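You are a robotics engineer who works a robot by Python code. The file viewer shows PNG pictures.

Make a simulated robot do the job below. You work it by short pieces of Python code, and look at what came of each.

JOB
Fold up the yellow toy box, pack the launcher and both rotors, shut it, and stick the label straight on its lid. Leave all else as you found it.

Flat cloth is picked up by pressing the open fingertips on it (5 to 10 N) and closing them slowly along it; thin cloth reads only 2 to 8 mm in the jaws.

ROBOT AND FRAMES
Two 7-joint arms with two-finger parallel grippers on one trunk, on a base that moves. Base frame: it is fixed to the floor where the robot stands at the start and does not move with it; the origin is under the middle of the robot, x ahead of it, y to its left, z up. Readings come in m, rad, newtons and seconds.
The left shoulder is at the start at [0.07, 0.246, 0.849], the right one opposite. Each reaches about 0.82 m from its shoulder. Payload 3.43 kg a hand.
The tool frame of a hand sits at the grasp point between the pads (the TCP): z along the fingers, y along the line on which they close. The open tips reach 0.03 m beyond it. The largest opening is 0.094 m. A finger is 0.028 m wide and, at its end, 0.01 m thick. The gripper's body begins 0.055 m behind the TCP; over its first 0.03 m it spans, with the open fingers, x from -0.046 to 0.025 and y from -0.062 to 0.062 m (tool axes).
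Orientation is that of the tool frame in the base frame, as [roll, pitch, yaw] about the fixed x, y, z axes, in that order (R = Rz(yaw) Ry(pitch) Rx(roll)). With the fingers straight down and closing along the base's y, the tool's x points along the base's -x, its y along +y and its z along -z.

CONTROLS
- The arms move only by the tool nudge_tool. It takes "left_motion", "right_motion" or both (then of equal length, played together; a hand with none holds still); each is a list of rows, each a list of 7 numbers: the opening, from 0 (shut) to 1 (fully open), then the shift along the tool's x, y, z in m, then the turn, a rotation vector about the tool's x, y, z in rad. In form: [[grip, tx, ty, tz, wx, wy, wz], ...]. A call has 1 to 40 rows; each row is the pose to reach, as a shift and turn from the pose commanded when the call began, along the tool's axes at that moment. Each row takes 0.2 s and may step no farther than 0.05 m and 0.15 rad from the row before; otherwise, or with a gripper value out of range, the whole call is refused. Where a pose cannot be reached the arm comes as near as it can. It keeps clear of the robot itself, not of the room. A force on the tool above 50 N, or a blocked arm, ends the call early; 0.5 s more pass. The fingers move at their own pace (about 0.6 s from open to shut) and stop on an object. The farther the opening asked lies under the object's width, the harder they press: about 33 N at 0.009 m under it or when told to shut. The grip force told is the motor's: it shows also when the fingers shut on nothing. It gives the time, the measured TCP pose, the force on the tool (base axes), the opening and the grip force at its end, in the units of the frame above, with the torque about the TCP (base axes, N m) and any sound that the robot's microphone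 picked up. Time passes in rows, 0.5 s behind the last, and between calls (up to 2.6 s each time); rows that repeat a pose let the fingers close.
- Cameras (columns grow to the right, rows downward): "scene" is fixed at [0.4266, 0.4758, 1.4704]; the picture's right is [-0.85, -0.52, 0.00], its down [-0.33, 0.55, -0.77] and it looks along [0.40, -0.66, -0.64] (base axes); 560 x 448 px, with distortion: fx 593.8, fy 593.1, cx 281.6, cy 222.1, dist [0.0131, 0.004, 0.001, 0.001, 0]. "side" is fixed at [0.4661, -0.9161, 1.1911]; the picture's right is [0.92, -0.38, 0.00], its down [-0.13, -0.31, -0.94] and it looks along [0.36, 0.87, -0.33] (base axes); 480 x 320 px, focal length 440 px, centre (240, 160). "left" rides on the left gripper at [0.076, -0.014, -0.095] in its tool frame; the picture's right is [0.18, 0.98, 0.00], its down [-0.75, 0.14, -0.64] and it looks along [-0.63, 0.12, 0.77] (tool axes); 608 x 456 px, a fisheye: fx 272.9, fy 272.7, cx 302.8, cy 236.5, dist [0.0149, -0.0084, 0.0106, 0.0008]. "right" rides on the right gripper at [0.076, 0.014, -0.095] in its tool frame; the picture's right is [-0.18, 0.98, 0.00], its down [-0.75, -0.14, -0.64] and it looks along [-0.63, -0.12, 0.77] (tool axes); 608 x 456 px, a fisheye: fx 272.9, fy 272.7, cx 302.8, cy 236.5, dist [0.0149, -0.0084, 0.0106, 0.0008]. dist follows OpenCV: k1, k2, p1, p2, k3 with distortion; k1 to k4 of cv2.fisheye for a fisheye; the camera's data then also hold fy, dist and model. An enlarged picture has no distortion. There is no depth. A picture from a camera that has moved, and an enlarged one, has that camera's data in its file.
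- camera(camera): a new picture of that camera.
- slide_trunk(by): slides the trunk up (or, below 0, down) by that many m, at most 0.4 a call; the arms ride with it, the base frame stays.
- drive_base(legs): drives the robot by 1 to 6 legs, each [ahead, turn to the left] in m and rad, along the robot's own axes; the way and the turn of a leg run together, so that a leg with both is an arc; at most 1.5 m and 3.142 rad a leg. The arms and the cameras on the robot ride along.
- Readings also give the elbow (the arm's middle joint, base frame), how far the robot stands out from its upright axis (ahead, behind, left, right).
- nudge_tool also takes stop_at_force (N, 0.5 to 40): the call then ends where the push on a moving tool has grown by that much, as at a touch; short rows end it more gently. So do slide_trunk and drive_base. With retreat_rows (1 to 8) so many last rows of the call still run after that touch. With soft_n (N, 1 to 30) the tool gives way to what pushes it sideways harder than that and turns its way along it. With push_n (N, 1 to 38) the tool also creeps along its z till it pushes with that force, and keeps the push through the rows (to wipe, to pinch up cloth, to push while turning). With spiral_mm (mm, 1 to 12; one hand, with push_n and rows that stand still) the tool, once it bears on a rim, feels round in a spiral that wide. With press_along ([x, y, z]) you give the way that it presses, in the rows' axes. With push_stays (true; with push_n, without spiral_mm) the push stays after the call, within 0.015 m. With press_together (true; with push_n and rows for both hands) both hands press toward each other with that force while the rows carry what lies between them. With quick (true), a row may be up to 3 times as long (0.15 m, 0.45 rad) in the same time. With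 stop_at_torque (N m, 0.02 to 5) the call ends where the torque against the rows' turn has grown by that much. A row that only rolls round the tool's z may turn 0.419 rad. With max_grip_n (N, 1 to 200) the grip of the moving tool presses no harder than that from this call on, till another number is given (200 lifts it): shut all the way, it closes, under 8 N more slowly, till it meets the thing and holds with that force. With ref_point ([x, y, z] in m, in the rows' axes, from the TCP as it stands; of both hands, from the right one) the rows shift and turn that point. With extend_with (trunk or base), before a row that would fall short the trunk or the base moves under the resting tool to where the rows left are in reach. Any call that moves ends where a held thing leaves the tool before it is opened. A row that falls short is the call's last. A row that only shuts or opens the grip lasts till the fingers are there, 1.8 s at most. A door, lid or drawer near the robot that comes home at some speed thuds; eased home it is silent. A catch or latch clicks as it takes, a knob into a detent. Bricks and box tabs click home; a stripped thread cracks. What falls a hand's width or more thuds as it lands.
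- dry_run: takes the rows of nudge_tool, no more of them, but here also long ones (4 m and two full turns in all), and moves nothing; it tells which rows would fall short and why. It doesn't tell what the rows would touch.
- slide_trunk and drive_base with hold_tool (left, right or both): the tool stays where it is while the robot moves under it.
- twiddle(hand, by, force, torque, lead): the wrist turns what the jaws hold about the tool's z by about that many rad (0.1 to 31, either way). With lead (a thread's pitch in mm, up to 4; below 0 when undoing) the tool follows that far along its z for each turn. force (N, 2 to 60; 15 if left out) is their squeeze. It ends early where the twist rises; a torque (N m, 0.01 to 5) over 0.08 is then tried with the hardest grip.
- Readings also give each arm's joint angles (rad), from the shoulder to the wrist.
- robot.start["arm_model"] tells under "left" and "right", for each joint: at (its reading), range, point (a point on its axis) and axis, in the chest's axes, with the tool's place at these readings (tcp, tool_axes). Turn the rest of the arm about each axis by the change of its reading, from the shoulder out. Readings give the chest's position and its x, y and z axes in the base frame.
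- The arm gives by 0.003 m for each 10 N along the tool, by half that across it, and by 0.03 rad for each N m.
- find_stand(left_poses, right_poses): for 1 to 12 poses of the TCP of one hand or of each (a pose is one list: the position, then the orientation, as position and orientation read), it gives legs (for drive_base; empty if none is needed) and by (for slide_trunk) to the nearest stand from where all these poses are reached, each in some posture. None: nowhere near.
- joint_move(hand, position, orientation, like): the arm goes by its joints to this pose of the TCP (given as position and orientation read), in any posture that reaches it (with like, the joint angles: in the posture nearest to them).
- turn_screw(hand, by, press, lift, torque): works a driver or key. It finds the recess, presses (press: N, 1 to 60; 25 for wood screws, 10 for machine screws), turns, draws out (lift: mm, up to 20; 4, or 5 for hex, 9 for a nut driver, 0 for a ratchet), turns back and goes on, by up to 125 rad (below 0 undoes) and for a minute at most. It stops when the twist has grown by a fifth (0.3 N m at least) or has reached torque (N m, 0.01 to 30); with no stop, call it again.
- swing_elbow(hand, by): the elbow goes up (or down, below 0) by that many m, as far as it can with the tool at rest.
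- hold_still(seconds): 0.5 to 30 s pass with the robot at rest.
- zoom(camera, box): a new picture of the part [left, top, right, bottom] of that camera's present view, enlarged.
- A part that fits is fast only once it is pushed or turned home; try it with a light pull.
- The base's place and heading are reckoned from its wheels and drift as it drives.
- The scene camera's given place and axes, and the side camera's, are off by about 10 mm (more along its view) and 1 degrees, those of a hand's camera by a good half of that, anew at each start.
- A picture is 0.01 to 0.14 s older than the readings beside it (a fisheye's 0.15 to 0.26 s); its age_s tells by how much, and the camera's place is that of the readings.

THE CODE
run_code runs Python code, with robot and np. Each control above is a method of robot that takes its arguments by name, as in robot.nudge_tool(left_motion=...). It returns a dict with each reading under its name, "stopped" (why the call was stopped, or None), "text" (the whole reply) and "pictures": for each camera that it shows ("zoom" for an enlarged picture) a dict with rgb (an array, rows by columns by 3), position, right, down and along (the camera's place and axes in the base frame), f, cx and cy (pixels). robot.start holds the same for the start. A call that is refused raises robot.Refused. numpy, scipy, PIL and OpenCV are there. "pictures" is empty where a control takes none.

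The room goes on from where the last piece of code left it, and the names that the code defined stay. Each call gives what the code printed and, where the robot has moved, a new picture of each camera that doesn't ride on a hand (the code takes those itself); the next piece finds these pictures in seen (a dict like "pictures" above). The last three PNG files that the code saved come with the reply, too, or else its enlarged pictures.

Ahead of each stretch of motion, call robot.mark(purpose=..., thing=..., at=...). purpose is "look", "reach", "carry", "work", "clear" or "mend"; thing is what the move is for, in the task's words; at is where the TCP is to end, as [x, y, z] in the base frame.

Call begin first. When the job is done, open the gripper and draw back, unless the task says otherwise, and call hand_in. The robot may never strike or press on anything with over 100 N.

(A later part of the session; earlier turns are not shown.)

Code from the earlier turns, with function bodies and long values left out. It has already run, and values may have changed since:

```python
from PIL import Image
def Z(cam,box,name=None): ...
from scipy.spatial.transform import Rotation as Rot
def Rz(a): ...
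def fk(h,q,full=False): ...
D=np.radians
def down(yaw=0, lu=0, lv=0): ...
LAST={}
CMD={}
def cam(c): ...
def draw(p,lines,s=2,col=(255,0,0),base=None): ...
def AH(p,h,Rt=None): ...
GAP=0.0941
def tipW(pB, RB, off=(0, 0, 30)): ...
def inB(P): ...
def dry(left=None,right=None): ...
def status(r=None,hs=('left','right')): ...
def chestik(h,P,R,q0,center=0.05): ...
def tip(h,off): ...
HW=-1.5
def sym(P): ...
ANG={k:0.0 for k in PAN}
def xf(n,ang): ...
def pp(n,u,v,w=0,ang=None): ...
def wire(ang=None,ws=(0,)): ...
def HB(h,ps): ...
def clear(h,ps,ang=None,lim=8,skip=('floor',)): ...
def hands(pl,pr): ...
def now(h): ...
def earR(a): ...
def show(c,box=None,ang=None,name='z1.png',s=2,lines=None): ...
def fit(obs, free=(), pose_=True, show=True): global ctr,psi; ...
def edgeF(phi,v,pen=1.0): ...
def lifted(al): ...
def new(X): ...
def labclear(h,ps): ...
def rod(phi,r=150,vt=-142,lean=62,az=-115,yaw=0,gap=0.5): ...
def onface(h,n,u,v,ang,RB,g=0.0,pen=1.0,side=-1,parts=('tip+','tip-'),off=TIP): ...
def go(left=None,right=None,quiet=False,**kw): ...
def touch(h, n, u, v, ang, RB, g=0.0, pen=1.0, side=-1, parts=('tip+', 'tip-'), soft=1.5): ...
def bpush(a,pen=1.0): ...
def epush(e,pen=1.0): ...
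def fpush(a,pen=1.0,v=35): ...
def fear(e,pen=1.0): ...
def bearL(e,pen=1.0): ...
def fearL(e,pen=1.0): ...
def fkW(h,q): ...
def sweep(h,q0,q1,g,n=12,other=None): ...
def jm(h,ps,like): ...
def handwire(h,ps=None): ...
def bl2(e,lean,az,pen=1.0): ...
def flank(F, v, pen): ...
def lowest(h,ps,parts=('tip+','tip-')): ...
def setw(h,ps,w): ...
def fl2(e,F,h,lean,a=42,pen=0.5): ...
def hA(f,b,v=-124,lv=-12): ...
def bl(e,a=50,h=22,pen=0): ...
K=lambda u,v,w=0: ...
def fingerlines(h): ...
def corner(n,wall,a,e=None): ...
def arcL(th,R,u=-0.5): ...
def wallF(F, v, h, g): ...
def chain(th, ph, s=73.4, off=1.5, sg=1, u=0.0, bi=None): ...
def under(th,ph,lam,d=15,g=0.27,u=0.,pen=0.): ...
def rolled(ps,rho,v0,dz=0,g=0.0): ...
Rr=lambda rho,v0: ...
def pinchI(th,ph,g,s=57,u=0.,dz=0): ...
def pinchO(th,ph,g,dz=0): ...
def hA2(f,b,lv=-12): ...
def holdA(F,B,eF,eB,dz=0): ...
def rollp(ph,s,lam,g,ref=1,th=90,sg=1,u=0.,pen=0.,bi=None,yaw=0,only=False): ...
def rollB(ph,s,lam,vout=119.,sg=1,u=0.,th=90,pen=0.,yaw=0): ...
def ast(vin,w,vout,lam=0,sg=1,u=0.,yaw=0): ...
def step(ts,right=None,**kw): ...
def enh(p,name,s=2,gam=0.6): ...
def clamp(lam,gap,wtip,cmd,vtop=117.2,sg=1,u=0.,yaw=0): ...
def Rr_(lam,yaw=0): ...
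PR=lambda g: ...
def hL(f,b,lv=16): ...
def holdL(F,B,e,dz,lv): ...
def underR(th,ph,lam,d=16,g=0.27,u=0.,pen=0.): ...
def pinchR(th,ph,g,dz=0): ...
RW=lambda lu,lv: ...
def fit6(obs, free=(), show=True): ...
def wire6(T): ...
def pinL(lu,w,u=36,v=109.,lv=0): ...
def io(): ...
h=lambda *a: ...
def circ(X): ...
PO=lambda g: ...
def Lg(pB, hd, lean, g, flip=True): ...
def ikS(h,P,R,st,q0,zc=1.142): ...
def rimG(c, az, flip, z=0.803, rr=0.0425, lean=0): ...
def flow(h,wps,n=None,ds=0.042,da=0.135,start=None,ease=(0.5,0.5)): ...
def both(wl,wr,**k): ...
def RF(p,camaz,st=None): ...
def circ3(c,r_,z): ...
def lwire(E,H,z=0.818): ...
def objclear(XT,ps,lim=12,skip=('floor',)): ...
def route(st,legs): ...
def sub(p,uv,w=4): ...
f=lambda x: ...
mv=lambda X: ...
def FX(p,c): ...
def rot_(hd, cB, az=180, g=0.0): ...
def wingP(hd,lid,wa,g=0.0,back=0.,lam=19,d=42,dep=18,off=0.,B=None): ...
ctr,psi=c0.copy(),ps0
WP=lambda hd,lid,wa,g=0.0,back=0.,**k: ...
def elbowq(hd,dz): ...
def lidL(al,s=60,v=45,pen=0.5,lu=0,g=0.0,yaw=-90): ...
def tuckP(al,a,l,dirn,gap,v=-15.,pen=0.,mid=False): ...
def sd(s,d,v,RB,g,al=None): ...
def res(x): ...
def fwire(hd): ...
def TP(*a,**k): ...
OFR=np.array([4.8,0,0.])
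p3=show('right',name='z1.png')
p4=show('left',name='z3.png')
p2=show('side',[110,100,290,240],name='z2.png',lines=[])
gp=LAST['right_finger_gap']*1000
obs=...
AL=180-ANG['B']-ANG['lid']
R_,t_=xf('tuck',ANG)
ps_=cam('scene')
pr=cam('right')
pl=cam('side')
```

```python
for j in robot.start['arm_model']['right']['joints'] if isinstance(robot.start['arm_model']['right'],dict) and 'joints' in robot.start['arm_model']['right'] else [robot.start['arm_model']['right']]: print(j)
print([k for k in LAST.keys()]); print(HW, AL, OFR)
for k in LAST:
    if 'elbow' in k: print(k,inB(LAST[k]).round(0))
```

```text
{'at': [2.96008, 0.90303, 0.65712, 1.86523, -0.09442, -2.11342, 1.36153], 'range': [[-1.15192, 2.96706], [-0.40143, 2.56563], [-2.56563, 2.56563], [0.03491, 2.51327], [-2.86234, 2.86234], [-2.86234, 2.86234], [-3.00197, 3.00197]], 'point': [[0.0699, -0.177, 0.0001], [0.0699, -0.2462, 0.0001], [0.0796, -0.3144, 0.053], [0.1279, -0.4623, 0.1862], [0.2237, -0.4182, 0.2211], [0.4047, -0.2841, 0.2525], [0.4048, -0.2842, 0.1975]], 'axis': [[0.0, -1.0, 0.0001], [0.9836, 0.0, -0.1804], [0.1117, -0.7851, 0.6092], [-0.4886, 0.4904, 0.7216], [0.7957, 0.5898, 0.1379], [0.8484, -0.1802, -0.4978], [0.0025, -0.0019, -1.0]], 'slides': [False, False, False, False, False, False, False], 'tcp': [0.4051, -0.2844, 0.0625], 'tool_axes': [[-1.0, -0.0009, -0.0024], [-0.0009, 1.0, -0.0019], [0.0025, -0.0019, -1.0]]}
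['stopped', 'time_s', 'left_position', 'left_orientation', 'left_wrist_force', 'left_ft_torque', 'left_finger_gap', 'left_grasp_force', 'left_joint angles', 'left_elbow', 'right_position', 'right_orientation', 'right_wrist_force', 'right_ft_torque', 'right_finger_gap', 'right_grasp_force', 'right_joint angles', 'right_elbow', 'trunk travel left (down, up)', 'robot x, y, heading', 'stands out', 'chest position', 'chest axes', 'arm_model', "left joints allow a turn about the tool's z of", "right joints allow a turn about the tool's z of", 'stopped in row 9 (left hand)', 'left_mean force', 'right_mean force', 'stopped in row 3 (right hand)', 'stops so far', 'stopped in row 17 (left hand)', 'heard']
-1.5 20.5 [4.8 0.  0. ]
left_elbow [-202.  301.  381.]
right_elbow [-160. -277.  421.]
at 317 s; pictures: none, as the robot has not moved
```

```python
def sideP(al,a,l,v,gap,beta=90.,off=0.,roll=0.):
    an={'lid':180-ANG['B']-al,'tuck':a}; c=pp('tuck',286.4+l,v,-1.5-off,an)
    RB=down(90,-(180-al+a+roll-90),0)@Rot.from_rotvec([0,-D(beta),0]).as_matrix()
    return (*tipW(c,RB),gap/GAP/1000)
def simq(h,rows,q0=None,center=0.0,step=1,ang=None):
    q=np.array(LAST[h+'_joint angles'] if q0 is None else q0)
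    for i,r in enumerate(rows):
        q2,e=chestik(h,r[0],r[1],q,center); Rc=np.array(LAST['chest axes']).T
        pts=fk(h,q2,True)[2]; el=Rc@pts[3]+LAST['chest position']; wr=Rc@pts[5]+LAST['chest position']
        if i%step==0 or i==len(rows)-1: print(i,q2.round(2),round(e,4),'dq',np.abs(q2-q).max().round(2),'el',inB(el).round(0),'wr',inB(wr).round(0))
        q=q2
    return q
wp=[TP(33,4,45,150,25,-13,mid=True), sideP(42,4,64,-50,25,30), sideP(42,4,60,-75,22,65), sideP(42,4,56,-82,14,90), sideP(42,45,56,-82,0,90), sideP(42,93,56,-82,0,90)]
rows=flow('right',wp); print(len(rows)); simq('right',rows,step=2)
print(); simq('right',rows,step=2,center=0.05);
```

```text
26
0 [ 1.95  0.14  1.07  2.17 -1.74 -1.9   1.31] 0.0 dq 0.06 el [-166. -282.  434.] wr [-252.  -11.  255.]
2 [ 2.02  0.31  1.15  2.34 -1.83 -1.82  1.19] 0.0 dq 0.16 el [-177. -333.  452.] wr [-266.  -47.  300.]
4 [ 2.01  0.71  1.15  2.5  -2.15 -1.38  0.82] 0.0001 dq 0.25 el [-211. -441.  429.] wr [-245. -125.  321.]
6 [ 1.98  1.04  1.08  2.51 -2.41 -0.85  0.45] 0.0113 dq 0.26 el [-265. -513.  392.] wr [-209. -192.  313.]
8 [ 1.96  1.23  0.97  2.45 -2.57 -0.3   0.12] 0.0001 dq 0.27 el [-306. -544.  369.] wr [-181. -244.  286.]
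10 [ 2.05  1.23  0.77  2.3  -2.66  0.24 -0.13] 0.0001 dq 0.26 el [-309. -545.  374.] wr [-141. -281.  253.]
12 [ 1.94  1.13  0.78  2.08 -2.81  0.73 -0.27] 0.0 dq 0.24 el [-282. -530.  371.] wr [ -92. -300.  217.]
14 [ 1.84  1.07  0.82  1.98 -2.86  0.92 -0.51] 0.0002 dq 0.14 el [-267. -520.  362.] wr [ -75. -302.  194.]
16 [ 1.8   1.07  0.83  1.98 -2.86  0.92 -0.81] 0.0002 dq 0.15 el [-266. -520.  355.] wr [ -81. -302.  180.]
18 [ 1.75  1.07  0.83  1.97 -2.86  0.92 -1.12] 0.0002 dq 0.15 el [-264. -519.  347.] wr [ -85. -302.  164.]
20 [ 1.7   1.05  0.85  1.94 -2.86  0.94 -1.42] 0.0002 dq 0.15 el [-260. -516.  341.] wr [ -83. -302.  151.]
22 [ 1.66  1.02  0.86  1.89 -2.86  0.96 -1.71] 0.0002 dq 0.15 el [-253. -510.  335.] wr [ -77. -302.  138.]
24 [ 1.62  0.98  0.87  1.82 -2.86  1.   -2.  ] 0.0002 dq 0.14 el [-244. -502.  328.] wr [ -67. -302.  125.]
25 [ 1.61  0.97  0.88  1.8  -2.86  1.01 -2.07] 0.0002 dq 0.07 el [-242. -500.  327.] wr [ -64. -302.  122.]

0 [ 1.99  0.11  1.04  2.17 -1.74 -1.86  1.32] 0.0 dq 0.09 el [-170. -276.  445.] wr [-252.  -11.  255.]
2 [ 2.1   0.28  1.1   2.34 -1.82 -1.75  1.22] 0.0 dq 0.16 el [-185. -324.  472.] wr [-266.  -47.  300.]
4 [ 2.02  0.71  1.13  2.5  -2.15 -1.37  0.83] 0.0 dq 0.23 el [-211. -440.  432.] wr [-245. -125.  321.]
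6 [ 1.8   1.08  1.25  2.51 -2.36 -0.9   0.36] 0.0113 dq 0.24 el [-265. -518.  366.] wr [-209. -192.  313.]
8 [ 1.53  1.29  1.4   2.45 -2.29 -0.39 -0.21] 0.0 dq 0.32 el [-313. -549.  330.] wr [-181. -244.  286.]
10 [ 2.36  1.03  0.42  2.3  -2.1   0.43 -0.68] 0.0 dq 0.68 el [-293. -520.  433.] wr [-141. -281.  253.]
12 [ 2.33  0.68  0.23  2.08 -2.29  1.12 -0.8 ] 0.0 dq 0.33 el [-243. -452.  475.] wr [ -92. -300.  217.]
14 [ 2.26  0.5   0.16  1.98 -2.34  1.45 -1.1 ] 0.0 dq 0.19 el [-216. -407.  480.] wr [ -75. -302.  194.]
16 [ 2.23  0.45  0.13  1.98 -2.32  1.5  -1.44] 0.0 dq 0.17 el [-208. -395.  476.] wr [ -81. -302.  180.]
18 [ 2.18  0.46  0.14  1.97 -2.32  1.5  -1.75] 0.0 dq 0.14 el [-202. -396.  465.] wr [ -85. -302.  164.]
20 [ 2.12  0.49  0.17  1.94 -2.34  1.46 -2.  ] 0.0 dq 0.12 el [-198. -403.  450.] wr [ -83. -302.  151.]
22 [ 2.06  0.55  0.23  1.89 -2.38  1.41 -2.23] 0.0 dq 0.11 el [-196. -415.  431.] wr [ -77. -302.  138.]
24 [ 1.97  0.61  0.33  1.82 -2.44  1.34 -2.43] 0.0 dq 0.1 el [-197. -430.  408.] wr [ -67. -302.  125.]
25 [ 1.94  0.63  0.36  1.8  -2.46  1.32 -2.47] 0.0 dq 0.04 el [-197. -434.  401.] wr [ -64. -302.  122.]
at 317 s; pictures: none, as the robot has not moved
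```

```python
def OF(ps,k=1.0): return (ps[0]+k*Rz(psi)@OFR/1000,)+tuple(ps[1:])
A0=20.5;a0=4.4
wp=[OF(sideP(A0,a0,35,-35,34,15,roll=-12)), OF(sideP(A0,a0,52,-62,36,45,roll=-4),0.6), OF(sideP(A0,a0,56,-78,32,72),0.2), sideP(A0,a0,56,-82,24,90)]
rows=flow('right',wp); print(len(rows)); q=simq('right',rows,step=1)
for r in rows: print(clear('right',r,lim=12),end=' ')
dry(right=rows)
```

```text
14
0 [ 1.92  0.18  1.01  2.2  -1.89 -1.84  1.3 ] 0.0 dq 0.08 el [-163. -294.  423.] wr [-251.  -30.  236.]
1 [ 1.95  0.27  0.97  2.34 -2.07 -1.8   1.31] 0.0 dq 0.18 el [-166. -322.  428.] wr [-266.  -65.  236.]
2 [ 1.96  0.36  0.89  2.43 -2.29 -1.72  1.31] 0.0 dq 0.22 el [-171. -348.  429.] wr [-273.  -98.  230.]
3 [ 2.    0.44  0.78  2.49 -2.55 -1.61  1.29] 0.0001 dq 0.26 el [-179. -374.  432.] wr [-273. -130.  222.]
4 [ 2.04  0.52  0.66  2.51 -2.82 -1.48  1.29] 0.0089 dq 0.28 el [-190. -397.  436.] wr [-265. -159.  211.]
5 [ 2.41 -0.1   0.35  2.51 -2.86 -1.6   2.09] 0.0174 dq 0.8 el [-232. -233.  533.] wr [-255. -185.  202.]
6 [ 2.44 -0.4   0.2   2.51 -2.86 -1.84  2.52] 0.0153 dq 0.43 el [-258. -156.  523.] wr [-249. -213.  192.]
7 [ 2.37 -0.4   0.06  2.48 -2.86 -2.02  2.69] 0.0576 dq 0.19 el [-244. -159.  509.] wr [-234. -241.  184.]
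8 [ 2.28 -0.4  -0.08  2.42 -2.86 -2.23  2.85] 0.0815 dq 0.2 el [-228. -161.  492.] wr [-218. -269.  173.]
9 [ 2.19 -0.4  -0.2   2.35 -2.86 -2.43  3.  ] 0.0863 dq 0.2 el [-215. -164.  472.] wr [-200. -293.  162.]
10 [ 2.13 -0.4  -0.28  2.27 -2.86 -2.56  3.  ] 0.0959 dq 0.13 el [-206. -165.  458.] wr [-180. -308.  155.]
11 [ 2.08 -0.4  -0.34  2.19 -2.86 -2.66  3.  ] 0.1192 dq 0.1 el [-201. -166.  448.] wr [-156. -318.  151.]
12 [ 2.05 -0.4  -0.38  2.09 -2.86 -2.75  3.  ] 0.1447 dq 0.1 el [-196. -167.  439.] wr [-130. -321.  148.]
13 [ 2.03 -0.4  -0.39  2.04 -2.86 -2.79  3.  ] 0.1574 dq 0.05 el [-194. -167.  435.] wr [-115. -320.  146.]
{'tip-:lid': 5.8, 'tip+:tuck': 11.4, 'fin+:tuck': 0.4, 'tip-:tuck': 4.3, 'fin-:tuck': 10.6} {'tip+:tuck': 8.2, 'fin+:tuck': 2.9} {'tip+:tuck': 8.9, 'fin+:tuck': 6.4} {'tip+:tuck': 10.4, 'fin+:tuck': 9.3} {'tip+:tuck': 11.9, 'fin+:tuck': 11.7} {} {} {} {} {} {} {} {'tip+:tuck': 11.3, 'tip-:tuck': 11.3} {'tip+:tuck': 10.5, 'tip-:tuck': 10.5} Traceback (most recent call last):
  File "code220", line 6, in <module>
    dry(right=rows)
    ~~~^^^^^^^^^^^^
  File "code17", line 39, in dry
    ps,kw=mk(left,right); t=robot.dry_run(**kw)['text']; print('DRY',len(list(ps.values())[0]),t[:700]); return t
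          ~~^^^^^^^^^^^^
  File "code17", line 37, in mk
    return ps,{h+'_motion':rows(h,p) for h,p in ps.items()}
                           ~~~~^^^^^
TypeError: 'list' object is not callable
at 317 s; pictures: none, as the robot has not moved
```

```python
import linecache
defs={}
for k in list(linecache.cache):
    if k.startswith('code'):
        src=''.join(linecache.cache[k][2])
        if 'def rows(' in src: print(k); defs[k]=src
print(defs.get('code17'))
```

```text
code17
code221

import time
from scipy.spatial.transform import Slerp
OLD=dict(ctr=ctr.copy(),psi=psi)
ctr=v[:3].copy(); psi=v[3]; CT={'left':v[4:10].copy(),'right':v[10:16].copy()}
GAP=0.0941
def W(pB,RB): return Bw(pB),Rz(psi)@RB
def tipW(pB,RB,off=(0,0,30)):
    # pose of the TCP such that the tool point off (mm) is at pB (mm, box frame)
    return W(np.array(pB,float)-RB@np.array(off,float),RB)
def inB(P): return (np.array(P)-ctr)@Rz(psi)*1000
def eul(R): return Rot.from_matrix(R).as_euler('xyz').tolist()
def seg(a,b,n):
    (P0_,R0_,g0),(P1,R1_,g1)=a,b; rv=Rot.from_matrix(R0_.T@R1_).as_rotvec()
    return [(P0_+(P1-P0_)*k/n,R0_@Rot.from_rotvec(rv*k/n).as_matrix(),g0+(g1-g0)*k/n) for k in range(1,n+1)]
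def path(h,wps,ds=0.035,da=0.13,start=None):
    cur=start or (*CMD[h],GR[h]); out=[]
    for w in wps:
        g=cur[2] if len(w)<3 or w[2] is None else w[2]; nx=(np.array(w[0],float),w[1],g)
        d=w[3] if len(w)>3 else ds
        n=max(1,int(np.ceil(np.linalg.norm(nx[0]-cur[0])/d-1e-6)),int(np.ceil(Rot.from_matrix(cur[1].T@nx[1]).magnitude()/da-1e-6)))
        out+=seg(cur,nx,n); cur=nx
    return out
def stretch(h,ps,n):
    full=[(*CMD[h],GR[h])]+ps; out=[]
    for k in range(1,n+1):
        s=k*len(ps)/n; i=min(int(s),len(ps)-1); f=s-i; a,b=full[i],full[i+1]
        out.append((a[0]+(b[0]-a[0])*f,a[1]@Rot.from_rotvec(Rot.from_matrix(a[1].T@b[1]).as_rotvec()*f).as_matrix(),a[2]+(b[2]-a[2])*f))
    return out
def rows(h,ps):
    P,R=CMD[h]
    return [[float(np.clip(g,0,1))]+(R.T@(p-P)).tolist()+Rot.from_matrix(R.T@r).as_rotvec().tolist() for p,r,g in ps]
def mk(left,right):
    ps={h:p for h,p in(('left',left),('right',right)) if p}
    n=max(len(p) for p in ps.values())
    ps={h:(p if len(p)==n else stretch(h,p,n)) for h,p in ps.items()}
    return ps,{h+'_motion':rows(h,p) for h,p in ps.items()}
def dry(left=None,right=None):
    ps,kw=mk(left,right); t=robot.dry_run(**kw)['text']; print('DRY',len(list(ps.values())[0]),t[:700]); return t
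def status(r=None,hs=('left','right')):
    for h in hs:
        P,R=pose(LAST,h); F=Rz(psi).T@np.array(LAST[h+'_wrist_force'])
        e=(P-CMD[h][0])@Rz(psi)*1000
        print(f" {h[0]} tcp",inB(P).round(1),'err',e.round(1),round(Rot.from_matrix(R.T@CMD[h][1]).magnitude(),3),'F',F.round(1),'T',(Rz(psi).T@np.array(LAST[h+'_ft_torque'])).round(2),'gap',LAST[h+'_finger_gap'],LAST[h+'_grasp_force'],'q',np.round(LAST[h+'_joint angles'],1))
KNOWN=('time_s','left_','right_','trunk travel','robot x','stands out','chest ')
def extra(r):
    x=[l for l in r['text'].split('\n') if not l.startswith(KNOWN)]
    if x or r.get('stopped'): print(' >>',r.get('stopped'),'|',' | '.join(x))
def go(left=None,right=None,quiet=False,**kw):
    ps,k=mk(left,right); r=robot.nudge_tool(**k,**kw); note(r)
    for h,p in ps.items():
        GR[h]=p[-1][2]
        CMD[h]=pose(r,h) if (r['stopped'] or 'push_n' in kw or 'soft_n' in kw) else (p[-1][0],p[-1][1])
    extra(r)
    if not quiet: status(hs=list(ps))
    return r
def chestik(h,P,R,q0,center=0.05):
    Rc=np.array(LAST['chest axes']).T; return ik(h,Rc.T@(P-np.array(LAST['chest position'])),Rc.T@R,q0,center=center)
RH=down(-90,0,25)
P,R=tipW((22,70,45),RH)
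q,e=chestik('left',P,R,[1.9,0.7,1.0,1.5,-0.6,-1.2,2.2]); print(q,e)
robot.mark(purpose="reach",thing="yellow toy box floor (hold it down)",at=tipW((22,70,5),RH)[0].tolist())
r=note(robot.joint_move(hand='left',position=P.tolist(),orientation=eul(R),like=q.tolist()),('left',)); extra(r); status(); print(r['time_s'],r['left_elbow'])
at 317 s; pictures: none, as the robot has not moved
```

```python
def rows(h,ps):
    P,R=CMD[h]
    return [[float(np.clip(g,0,1))]+(R.T@(p-P)).tolist()+Rot.from_matrix(R.T@r).as_rotvec().tolist() for p,r,g in ps]
for A1,rl in((38,0),(42,0),(42,-10),(46,0),(46,-8)):
    wp=[OF(sideP(27,2,10,-16,28,3,roll=-12)), OF(sideP(A1-3,2,20,-35,32,22,roll=rl-3),0.9), OF(sideP(A1,3,35,-52,36,45,roll=rl),0.6), OF(sideP(A1,4,50,-72,34,70,roll=rl/2),0.2), sideP(A1,4,56,-82,24,90)]
    rw=flow('right',wp); print('---',A1,rl,len(rw)); simq('right',rw,step=3); dry(right=rw)
```

```text
--- 38 0 13
0 [ 1.94  0.22  1.08  2.17 -1.81 -1.77  1.17] 0.0 dq 0.14 el [-166. -306.  431.] wr [-233.  -22.  264.]
3 [ 1.95  0.69  1.03  2.41 -2.36 -1.24  0.81] 0.0 dq 0.21 el [-203. -436.  415.] wr [-215. -128.  283.]
6 [ 1.86  1.1   1.    2.43 -2.86 -0.51  0.46] 0.0002 dq 0.25 el [-273. -524.  367.] wr [-184. -216.  264.]
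9 [ 1.68  1.26  1.09  2.25 -2.86  0.27 -0.12] 0.0002 dq 0.26 el [-308. -547.  337.] wr [-136. -280.  227.]
12 [ 1.83  1.09  0.82  2.   -2.86  0.91 -0.44] 0.0002 dq 0.13 el [-270. -522.  359.] wr [ -82. -302.  190.]
DRY 13 every row is in reach
--- 42 0 14
0 [ 1.94  0.21  1.07  2.17 -1.81 -1.78  1.18] 0.0 dq 0.13 el [-165. -304.  430.] wr [-233.  -21.  261.]
3 [ 1.96  0.68  1.1   2.36 -2.18 -1.23  0.72] 0.0001 dq 0.21 el [-202. -433.  419.] wr [-202. -118.  303.]
6 [ 1.91  1.05  1.04  2.41 -2.56 -0.59  0.37] 0.0 dq 0.23 el [-262. -514.  381.] wr [-177. -203.  288.]
9 [ 1.88  1.22  0.95  2.29 -2.81  0.12  0.06] 0.0 dq 0.23 el [-301. -542.  360.] wr [-139. -268.  253.]
12 [ 1.86  1.12  0.85  2.03 -2.86  0.8  -0.27] 0.0002 dq 0.23 el [-277. -527.  362.] wr [ -83. -300.  208.]
13 [ 1.86  1.08  0.82  1.98 -2.86  0.91 -0.34] 0.0002 dq 0.12 el [-268. -521.  364.] wr [ -73. -302.  200.]
DRY 14 every row is in reach
--- 42 -10 14
0 [ 1.94  0.22  1.08  2.17 -1.81 -1.78  1.17] 0.0 dq 0.13 el [-166. -305.  430.] wr [-233.  -22.  263.]
3 [ 1.95  0.68  1.18  2.29 -1.93 -1.21  0.59] 0.0001 dq 0.2 el [-201. -431.  419.] wr [-182. -109.  326.]
6 [ 1.86  1.04  1.18  2.35 -2.09 -0.62  0.1 ] 0.0001 dq 0.21 el [-259. -512.  377.] wr [-158. -198.  310.]
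9 [ 2.31  1.    0.5   2.27 -2.05  0.3  -0.53] 0.0 dq 0.43 el [-283. -513.  434.] wr [-133. -267.  261.]
12 [ 2.16  0.9   0.46  2.03 -2.54  0.97 -0.57] 0.0 dq 0.2 el [-254. -494.  423.] wr [ -83. -300.  209.]
13 [ 2.12  0.89  0.48  1.98 -2.6   1.07 -0.6 ] 0.0 dq 0.1 el [-247. -491.  417.] wr [ -73. -302.  200.]
DRY 14 every row is in reach
--- 46 0 14
0 [ 1.94  0.21  1.07  2.17 -1.81 -1.78  1.18] 0.0 dq 0.13 el [-165. -304.  430.] wr [-234.  -22.  261.]
3 [ 1.97  0.69  1.16  2.31 -2.04 -1.2   0.62] 0.0001 dq 0.21 el [-204. -436.  421.] wr [-186. -115.  322.]
6 [ 1.9   1.04  1.12  2.36 -2.3  -0.59  0.19] 0.0001 dq 0.22 el [-261. -513.  381.] wr [-162. -201.  306.]
9 [ 2.23  1.07  0.62  2.25 -2.25  0.24 -0.35] 0.0 dq 0.32 el [-287. -523.  415.] wr [-126. -267.  268.]
12 [ 2.13  0.95  0.54  2.01 -2.62  0.93 -0.41] 0.0 dq 0.21 el [-258. -502.  414.] wr [ -73. -300.  219.]
13 [ 2.08  0.93  0.56  1.96 -2.66  1.03 -0.43] 0.0 dq 0.1 el [-252. -497.  409.] wr [ -64. -302.  210.]
DRY 14 every row is in reach
--- 46 -8 14
0 [ 1.94  0.22  1.08  2.17 -1.81 -1.78  1.17] 0.0 dq 0.13 el [-166. -305.  430.] wr [-233.  -22.  262.]
3 [ 1.96  0.67  1.21  2.25 -1.85 -1.21  0.54] 0.0001 dq 0.22 el [-201. -429.  422.] wr [-172. -106.  337.]
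6 [ 1.85  1.03  1.23  2.31 -1.94 -0.66  0.02] 0.0001 dq 0.2 el [-255. -508.  378.] wr [-147. -195.  323.]
9 [ 1.57  1.24  1.36  2.24 -0.89 -0.27 -1.52] 0.0001 dq 0.79 el [-301. -543.  332.] wr [-121. -266.  275.]
12 [ 0.95  1.18  1.92  2.01 -0.03 -0.75 -2.34] 0.0 dq 0.18 el [-307. -536.  268.] wr [ -73. -300.  220.]
13 [ 0.91  1.15  1.94  1.96  0.04 -0.85 -2.37] 0.0 dq 0.09 el [-303. -532.  260.] wr [ -64. -302.  210.]
DRY 14 every row is in reach
at 317 s; pictures: scene, side
```

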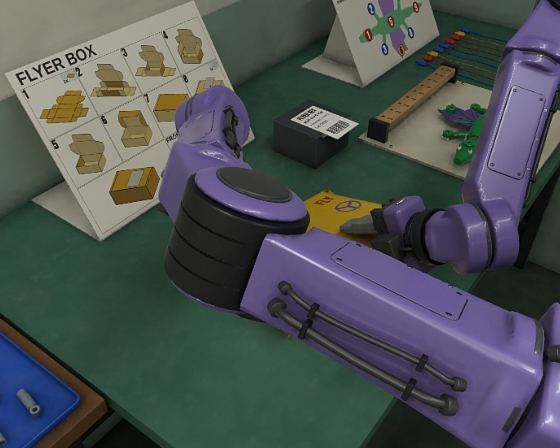

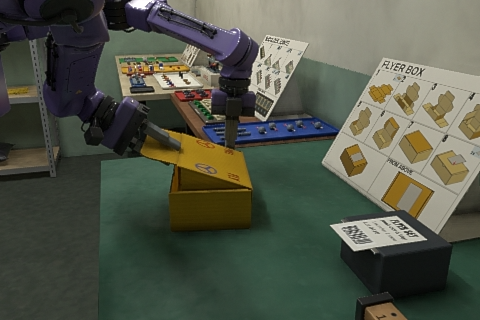

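```python
A1=41
print(clear('left',now('left'),{'lid':180-ANG['B']-A1-3},lim=20))
S_=lambda *a,**k: sideP(*a,**k)
wp=[OF(S_(26,2,8,-16,28,3,off=8,roll=-10))+(0.028,), OF(S_(36,1,24,-34,30,20,off=12,roll=-5),0.9)+(0.028,), OF(S_(A1,1,38,-52,32,45,off=13,roll=-4),0.6)+(0.03,), OF(S_(A1,3,52,-72,32,70,off=4,roll=-2),0.2)+(0.03,), S_(A1,4,56,-82,24,90)+(0.03,)]
rw=flow('right',wp,da=0.11); print(len(rw)); q=simq('right',rw,step=3); t=dry(right=rw)
print([hands(now('left'),r) for r in rw[::3]])
if 'every row' in t:
    robot.mark(purpose="work",thing="yellow toy box lid: lift it and take its tuck flap by the right edge",at=rw[-1][0].tolist())
    r=go(right=rw); AL=A1; ANG['lid']=180-ANG['B']-AL
    pa=show('right',name='a.png'); pb=show('side',[130,90,330,250],name='b.png',s=1)
```

```text
{'tip+:B': 12.9, 'tip+:lid': 5.3, 'fin+:lid': 2.5, 'tip-:lid': 5.5, 'fin-:lid': 2.5, 'body:lid': 12.9, 'tip+:eBL': 4.7, 'tip-:eBL': 5.9, 'tip+:wL': 3.1, 'fin+:wL': 1.7, 'tip-:wL': 3.0, 'fin-:wL': 0.8, 'body:wL': 14.4, 'tip+:oL': 1.3, 'tip-:oL': 2.1, 'tip+:bL': 0.0, 'tip-:bL': 0.4, 'tip+:iL': 1.1, 'tip-:iL': 1.9}
17
0 [ 1.93  0.17  1.05  2.15 -1.82 -1.82  1.24] 0.0 dq 0.07 el [-164. -293.  427.] wr [-237.  -17.  249.]
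3 [ 1.99  0.55  1.11  2.33 -2.06 -1.42  0.86] 0.0 dq 0.17 el [-189. -398.  434.] wr [-213.  -89.  304.]
6 [ 1.98  0.9   1.09  2.39 -2.27 -0.88  0.47] 0.0 dq 0.19 el [-237. -483.  407.] wr [-183. -165.  315.]
9 [ 1.99  1.11  0.98  2.35 -2.35 -0.3   0.05] 0.0001 dq 0.19 el [-279. -526.  385.] wr [-152. -228.  294.]
12 [ 2.1   1.15  0.71  2.25 -2.52  0.3  -0.24] 0.0 dq 0.2 el [-294. -534.  388.] wr [-128. -277.  250.]
15 [ 1.97  1.06  0.7   2.03 -2.76  0.86 -0.4 ] 0.0 dq 0.18 el [-269. -519.  380.] wr [ -84. -300.  205.]
16 [ 1.94  1.04  0.71  1.99 -2.79  0.94 -0.43] 0.0 dq 0.09 el [-263. -515.  377.] wr [ -75. -302.  198.]
DRY 17 every row is in reach
[106.5, 114.8, 131.2, 148.5, 172.4, 180.8]
 >> None | stops so far: 1, the hardest at 54 N
 l tcp [ 52.2 120.2 104.4] err [ 0.4 -2.   9.6] 0.012 F [-2.4  1.4 20.8] T [-0.26  0.06 -0.03] gap 0.0 25.9 q [ 1.8  0.4  1.1  1.2 -0.7 -1.6 -0.5]
 r tcp [ -75.5 -111.8  196.4] err [ 0.1  0.2 -1.2] 0.004 F [-0.7  0.2  0.1] T [-0.   -0.02  0.  ] gap 0.0238 0.1 q [ 2.1  0.9  0.6  2.  -2.7  1.  -0.6]
at 321 s; pictures: scene, side, a.png, b.png
```

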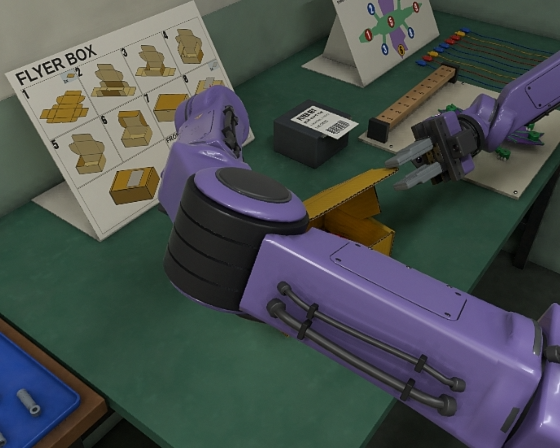

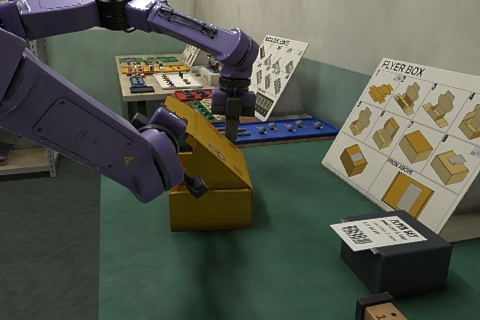

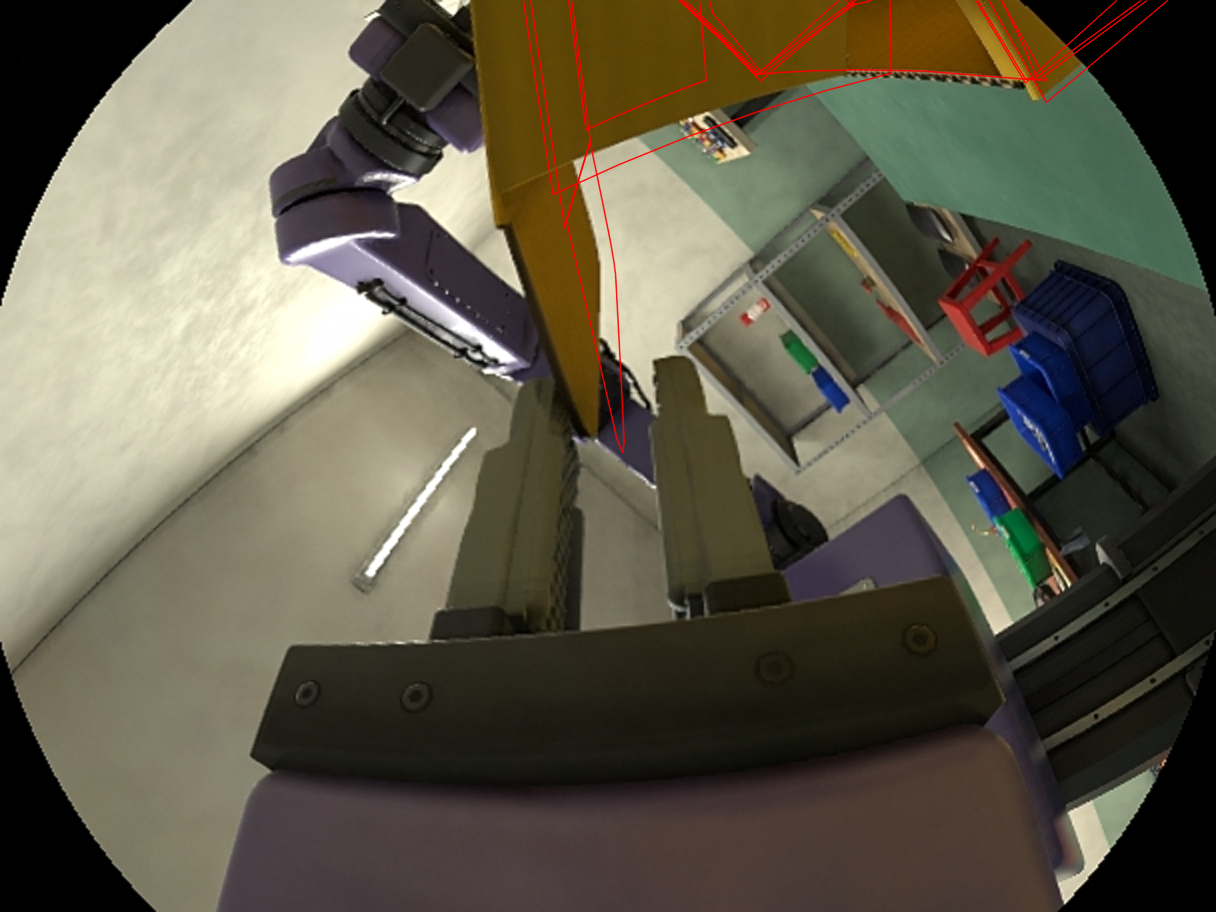

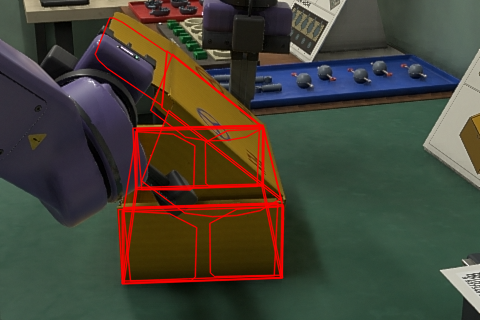

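```python
pz=Z('right',[220,50,380,250]); enh(pz,'a.png',2); pza=AH(pz,'right'); print(pz['rgb'].shape)
psn=Z('scene',[330,130,450,260]); enh(psn,'b.png',2); psa=FX(psn,'scene')
```

```text
(608, 608, 3)
at 321 s; pictures: a.png, b.png
```

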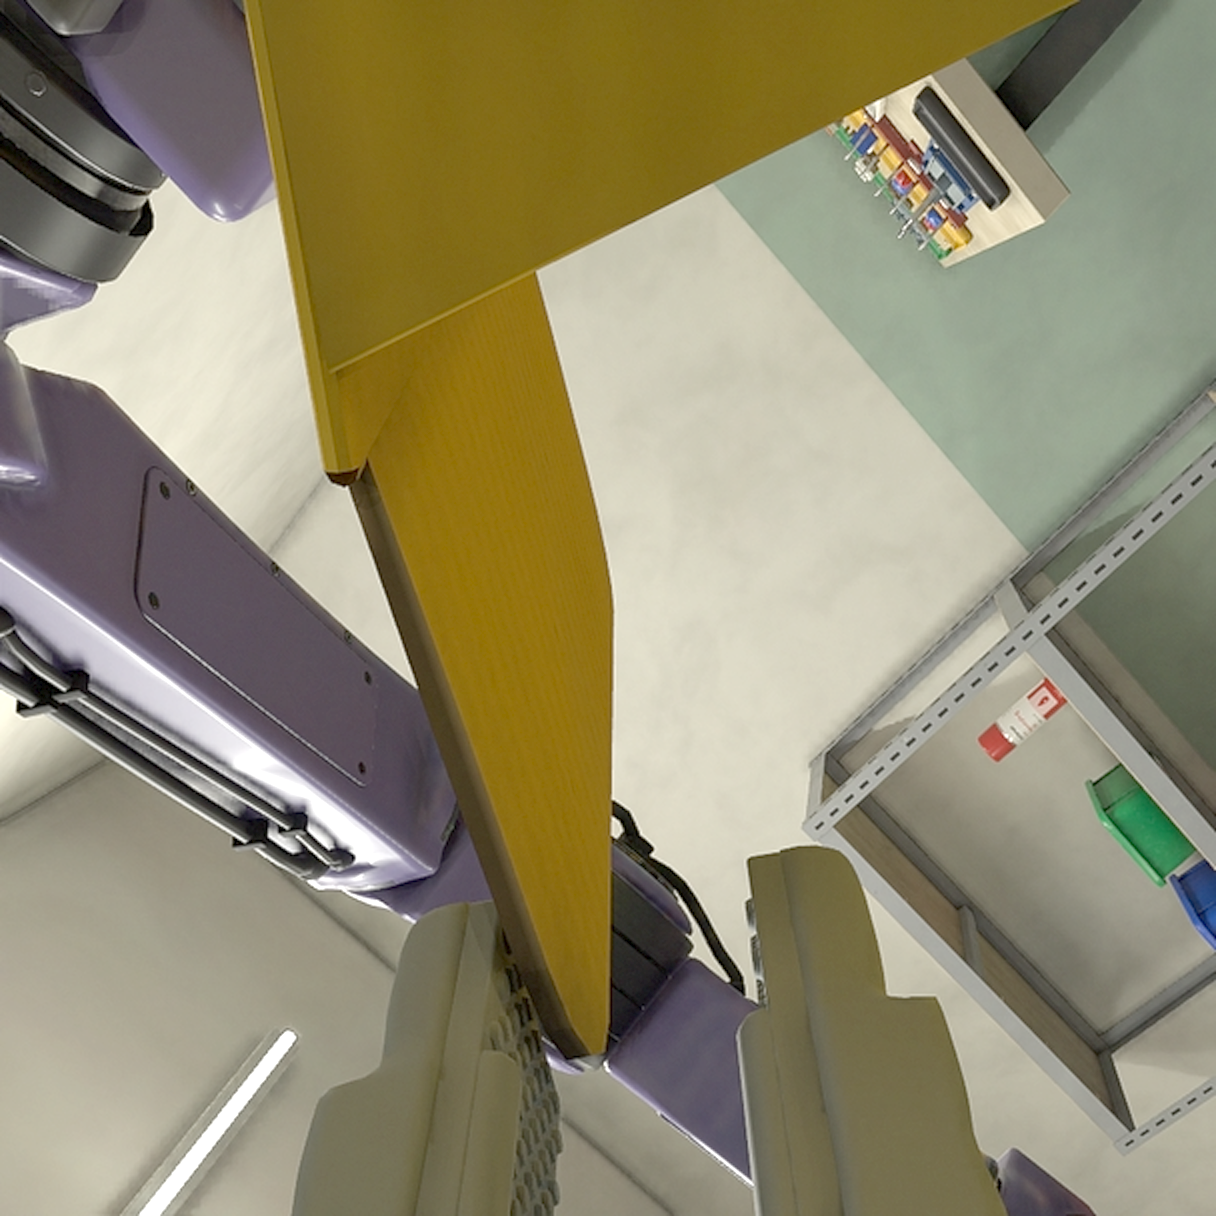

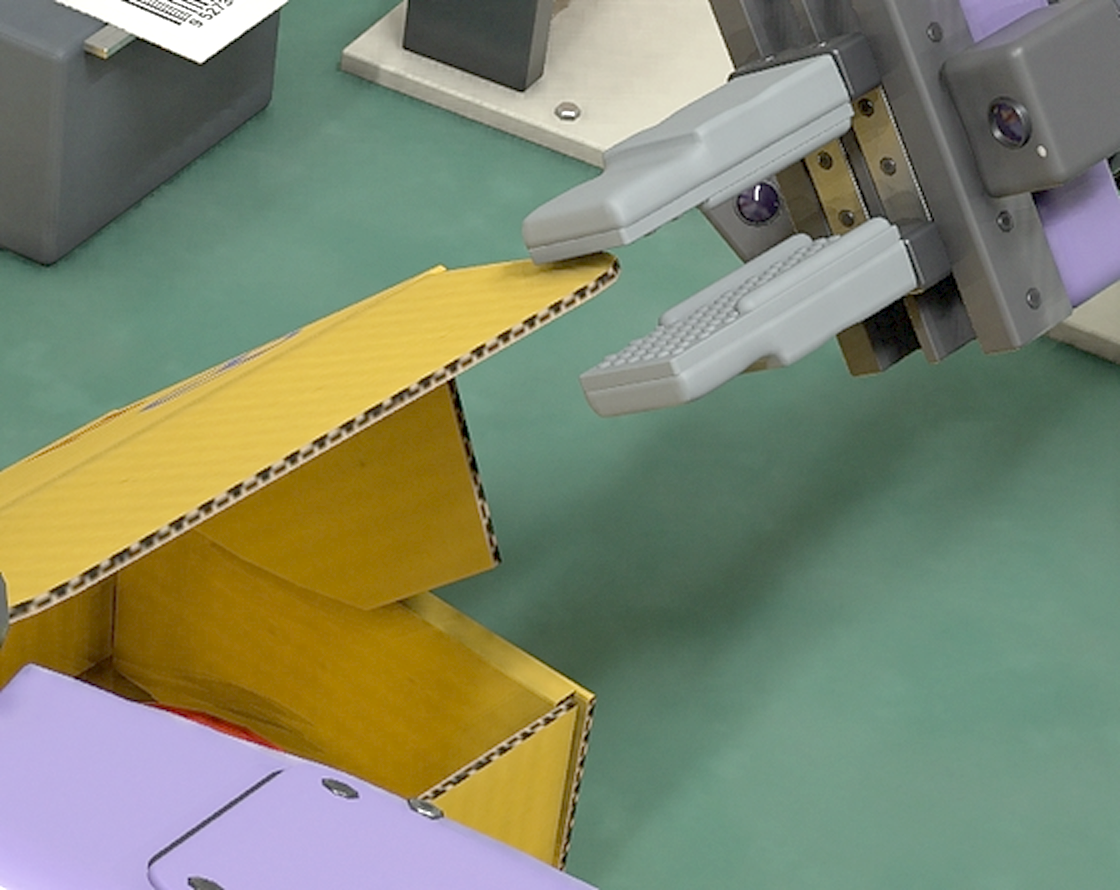

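```python
obs=[(pza,'lid',(286.4,-100.5,0),(360,470)),(pza,'lid',(286.4,-100.5,-3),(328,470)),(pza,'tuck',(357,76,0),(612,600)),(pza,'tuck',(357,-76,0),(608,1040)),
(psa,'wR',(257.6,-165.7,0),(497,565)),(psa,'wR',(208.4,-165.7,0),(366,609)),(psa,'lid',(286.4,-100.5,-3),(443,266)),(psa,'F',(-146.8,-108.7,0),(573,695))]
sv=(ctr.copy(),psi,dict(ANG))
fit(obs,('lid','tuck','B'),pose_=False)
print('alpha',180-ANG['B']-ANG['lid'])
Image.fromarray(draw(pza,wire(ws=(0,-3))+fwire('right'),2)).save('a.png'); Image.fromarray(draw(psa,wire()+fwire('right'),2)).save('b.png')
R_,t_=xf('tuck',ANG)
for o in((14,-12,30),(-14,-12,30),(14,12,30),(-14,12,30)): print(o,((tip('right',o)-t_)@R_-[286.4,0,0]).round(1))
```

```text
shift [0. 0. 0.] turn -0.0 {'lid': 49.4, 'tuck': 10.3, 'B': 86.4} res(mm) [ 0.7 -2.6 -1.2 -2.1  0.7  2.   0.3  1.6  3.9 -0.7  3.6 -0.8  2.8 -0.4  3.7  1.8]
alpha 44.199999999999996
(14, -12, 30) [ 45.1 -81.8  -5. ]
(-14, -12, 30) [ 73.1 -81.7  -6.5]
(14, 12, 30) [ 46.4 -81.8  18.9]
(-14, 12, 30) [ 74.3 -81.8  17.5]
at 321 s; pictures: a.png, b.png
```

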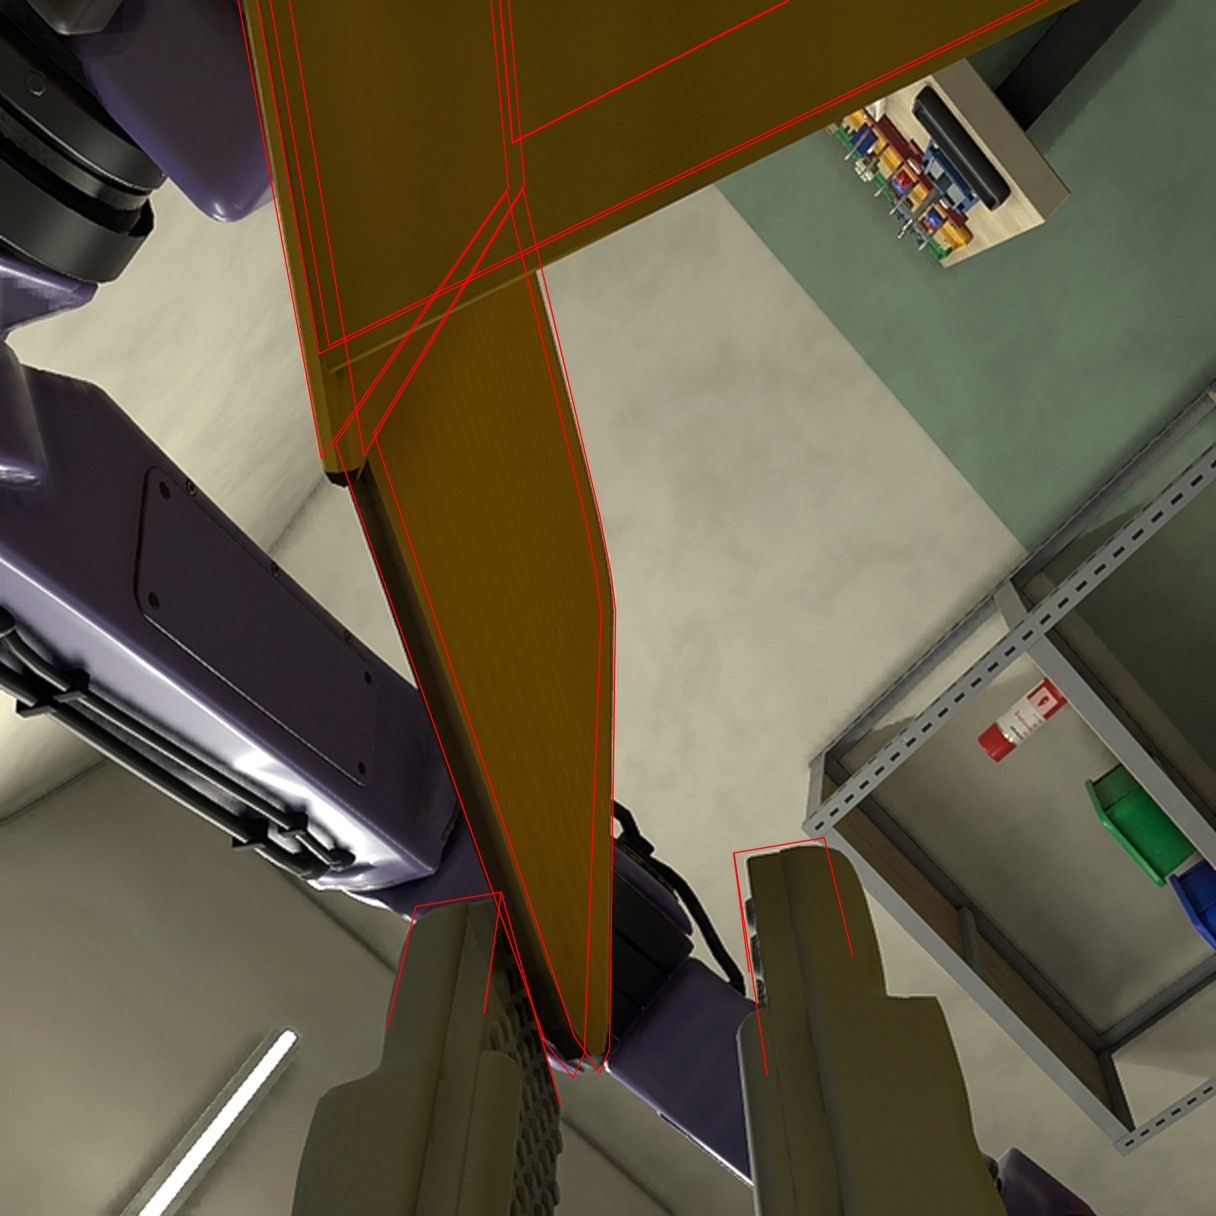

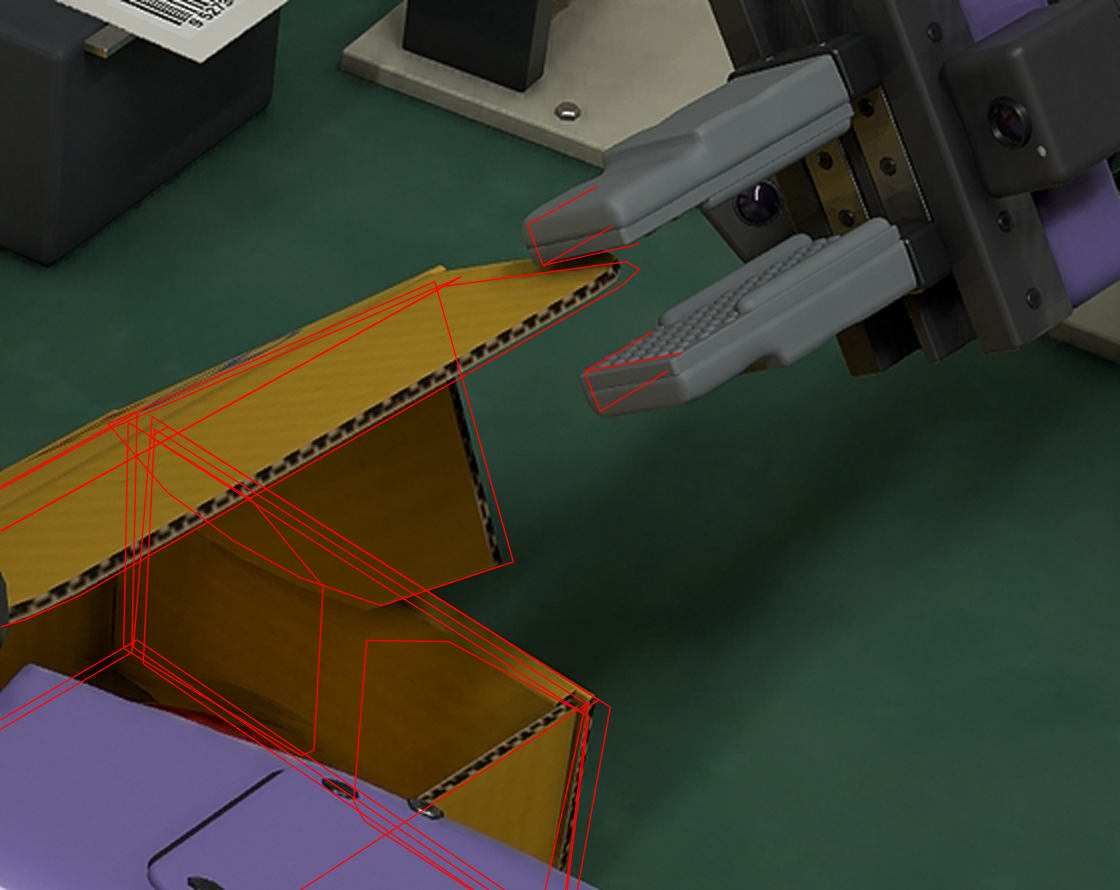

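```python
obs2=obs+[(pa,'wR',(257.6,-165.7,-3),(847,70)),(pa,'oR',(-73,-186,-3),(1035,98)),(psa,'oR',(-73,-186,-3),(594,697)),(pza,'wR',(279.8,-102,-3),(330,370)),(psa,'tuck',(353,-86,-1.5),(617,264))]
ctr,psi=sv[0].copy(),sv[1]
fit(obs2,('lid','tuck','B'),pose_=True)
AL=180-ANG['B']-ANG['lid']; print('alpha',AL)
R_,t_=xf('tuck',ANG)
for o in((14,-12,30),(-14,-12,30),(14,12,30),(-14,12,30)): print(o,((tip('right',o)-t_)@R_-[286.4,0,0]).round(1))
Image.fromarray(draw(pza,wire(ws=(0,-3))+fwire('right'),2)).save('a.png'); Image.fromarray(draw(psa,wire()+fwire('right'),2)).save('b.png')
show('left',name='c.png');
```

```text
shift [3.4 2.9 0. ] turn -0.62 {'lid': 46.3, 'tuck': 11.1, 'B': 89.0} res(mm) [ 0.5 -2.3 -1.2 -1.9 -0.9  0.3 -0.5 -1.2  2.2  0.   2.3  0.2  0.7  0.  -0.6  2.3 -1.2  3.5  2.  -2.5  1.6  1.6  2.2 -2.2  2.1  0.5]
alpha 44.7
(14, -12, 30) [ 44.6 -85.4  -4.4]
(-14, -12, 30) [ 72.5 -85.6  -6. ]
(14, 12, 30) [ 45.9 -85.6  19.5]
(-14, 12, 30) [ 73.9 -85.8  17.9]
at 321 s; pictures: a.png, b.png, c.png
```

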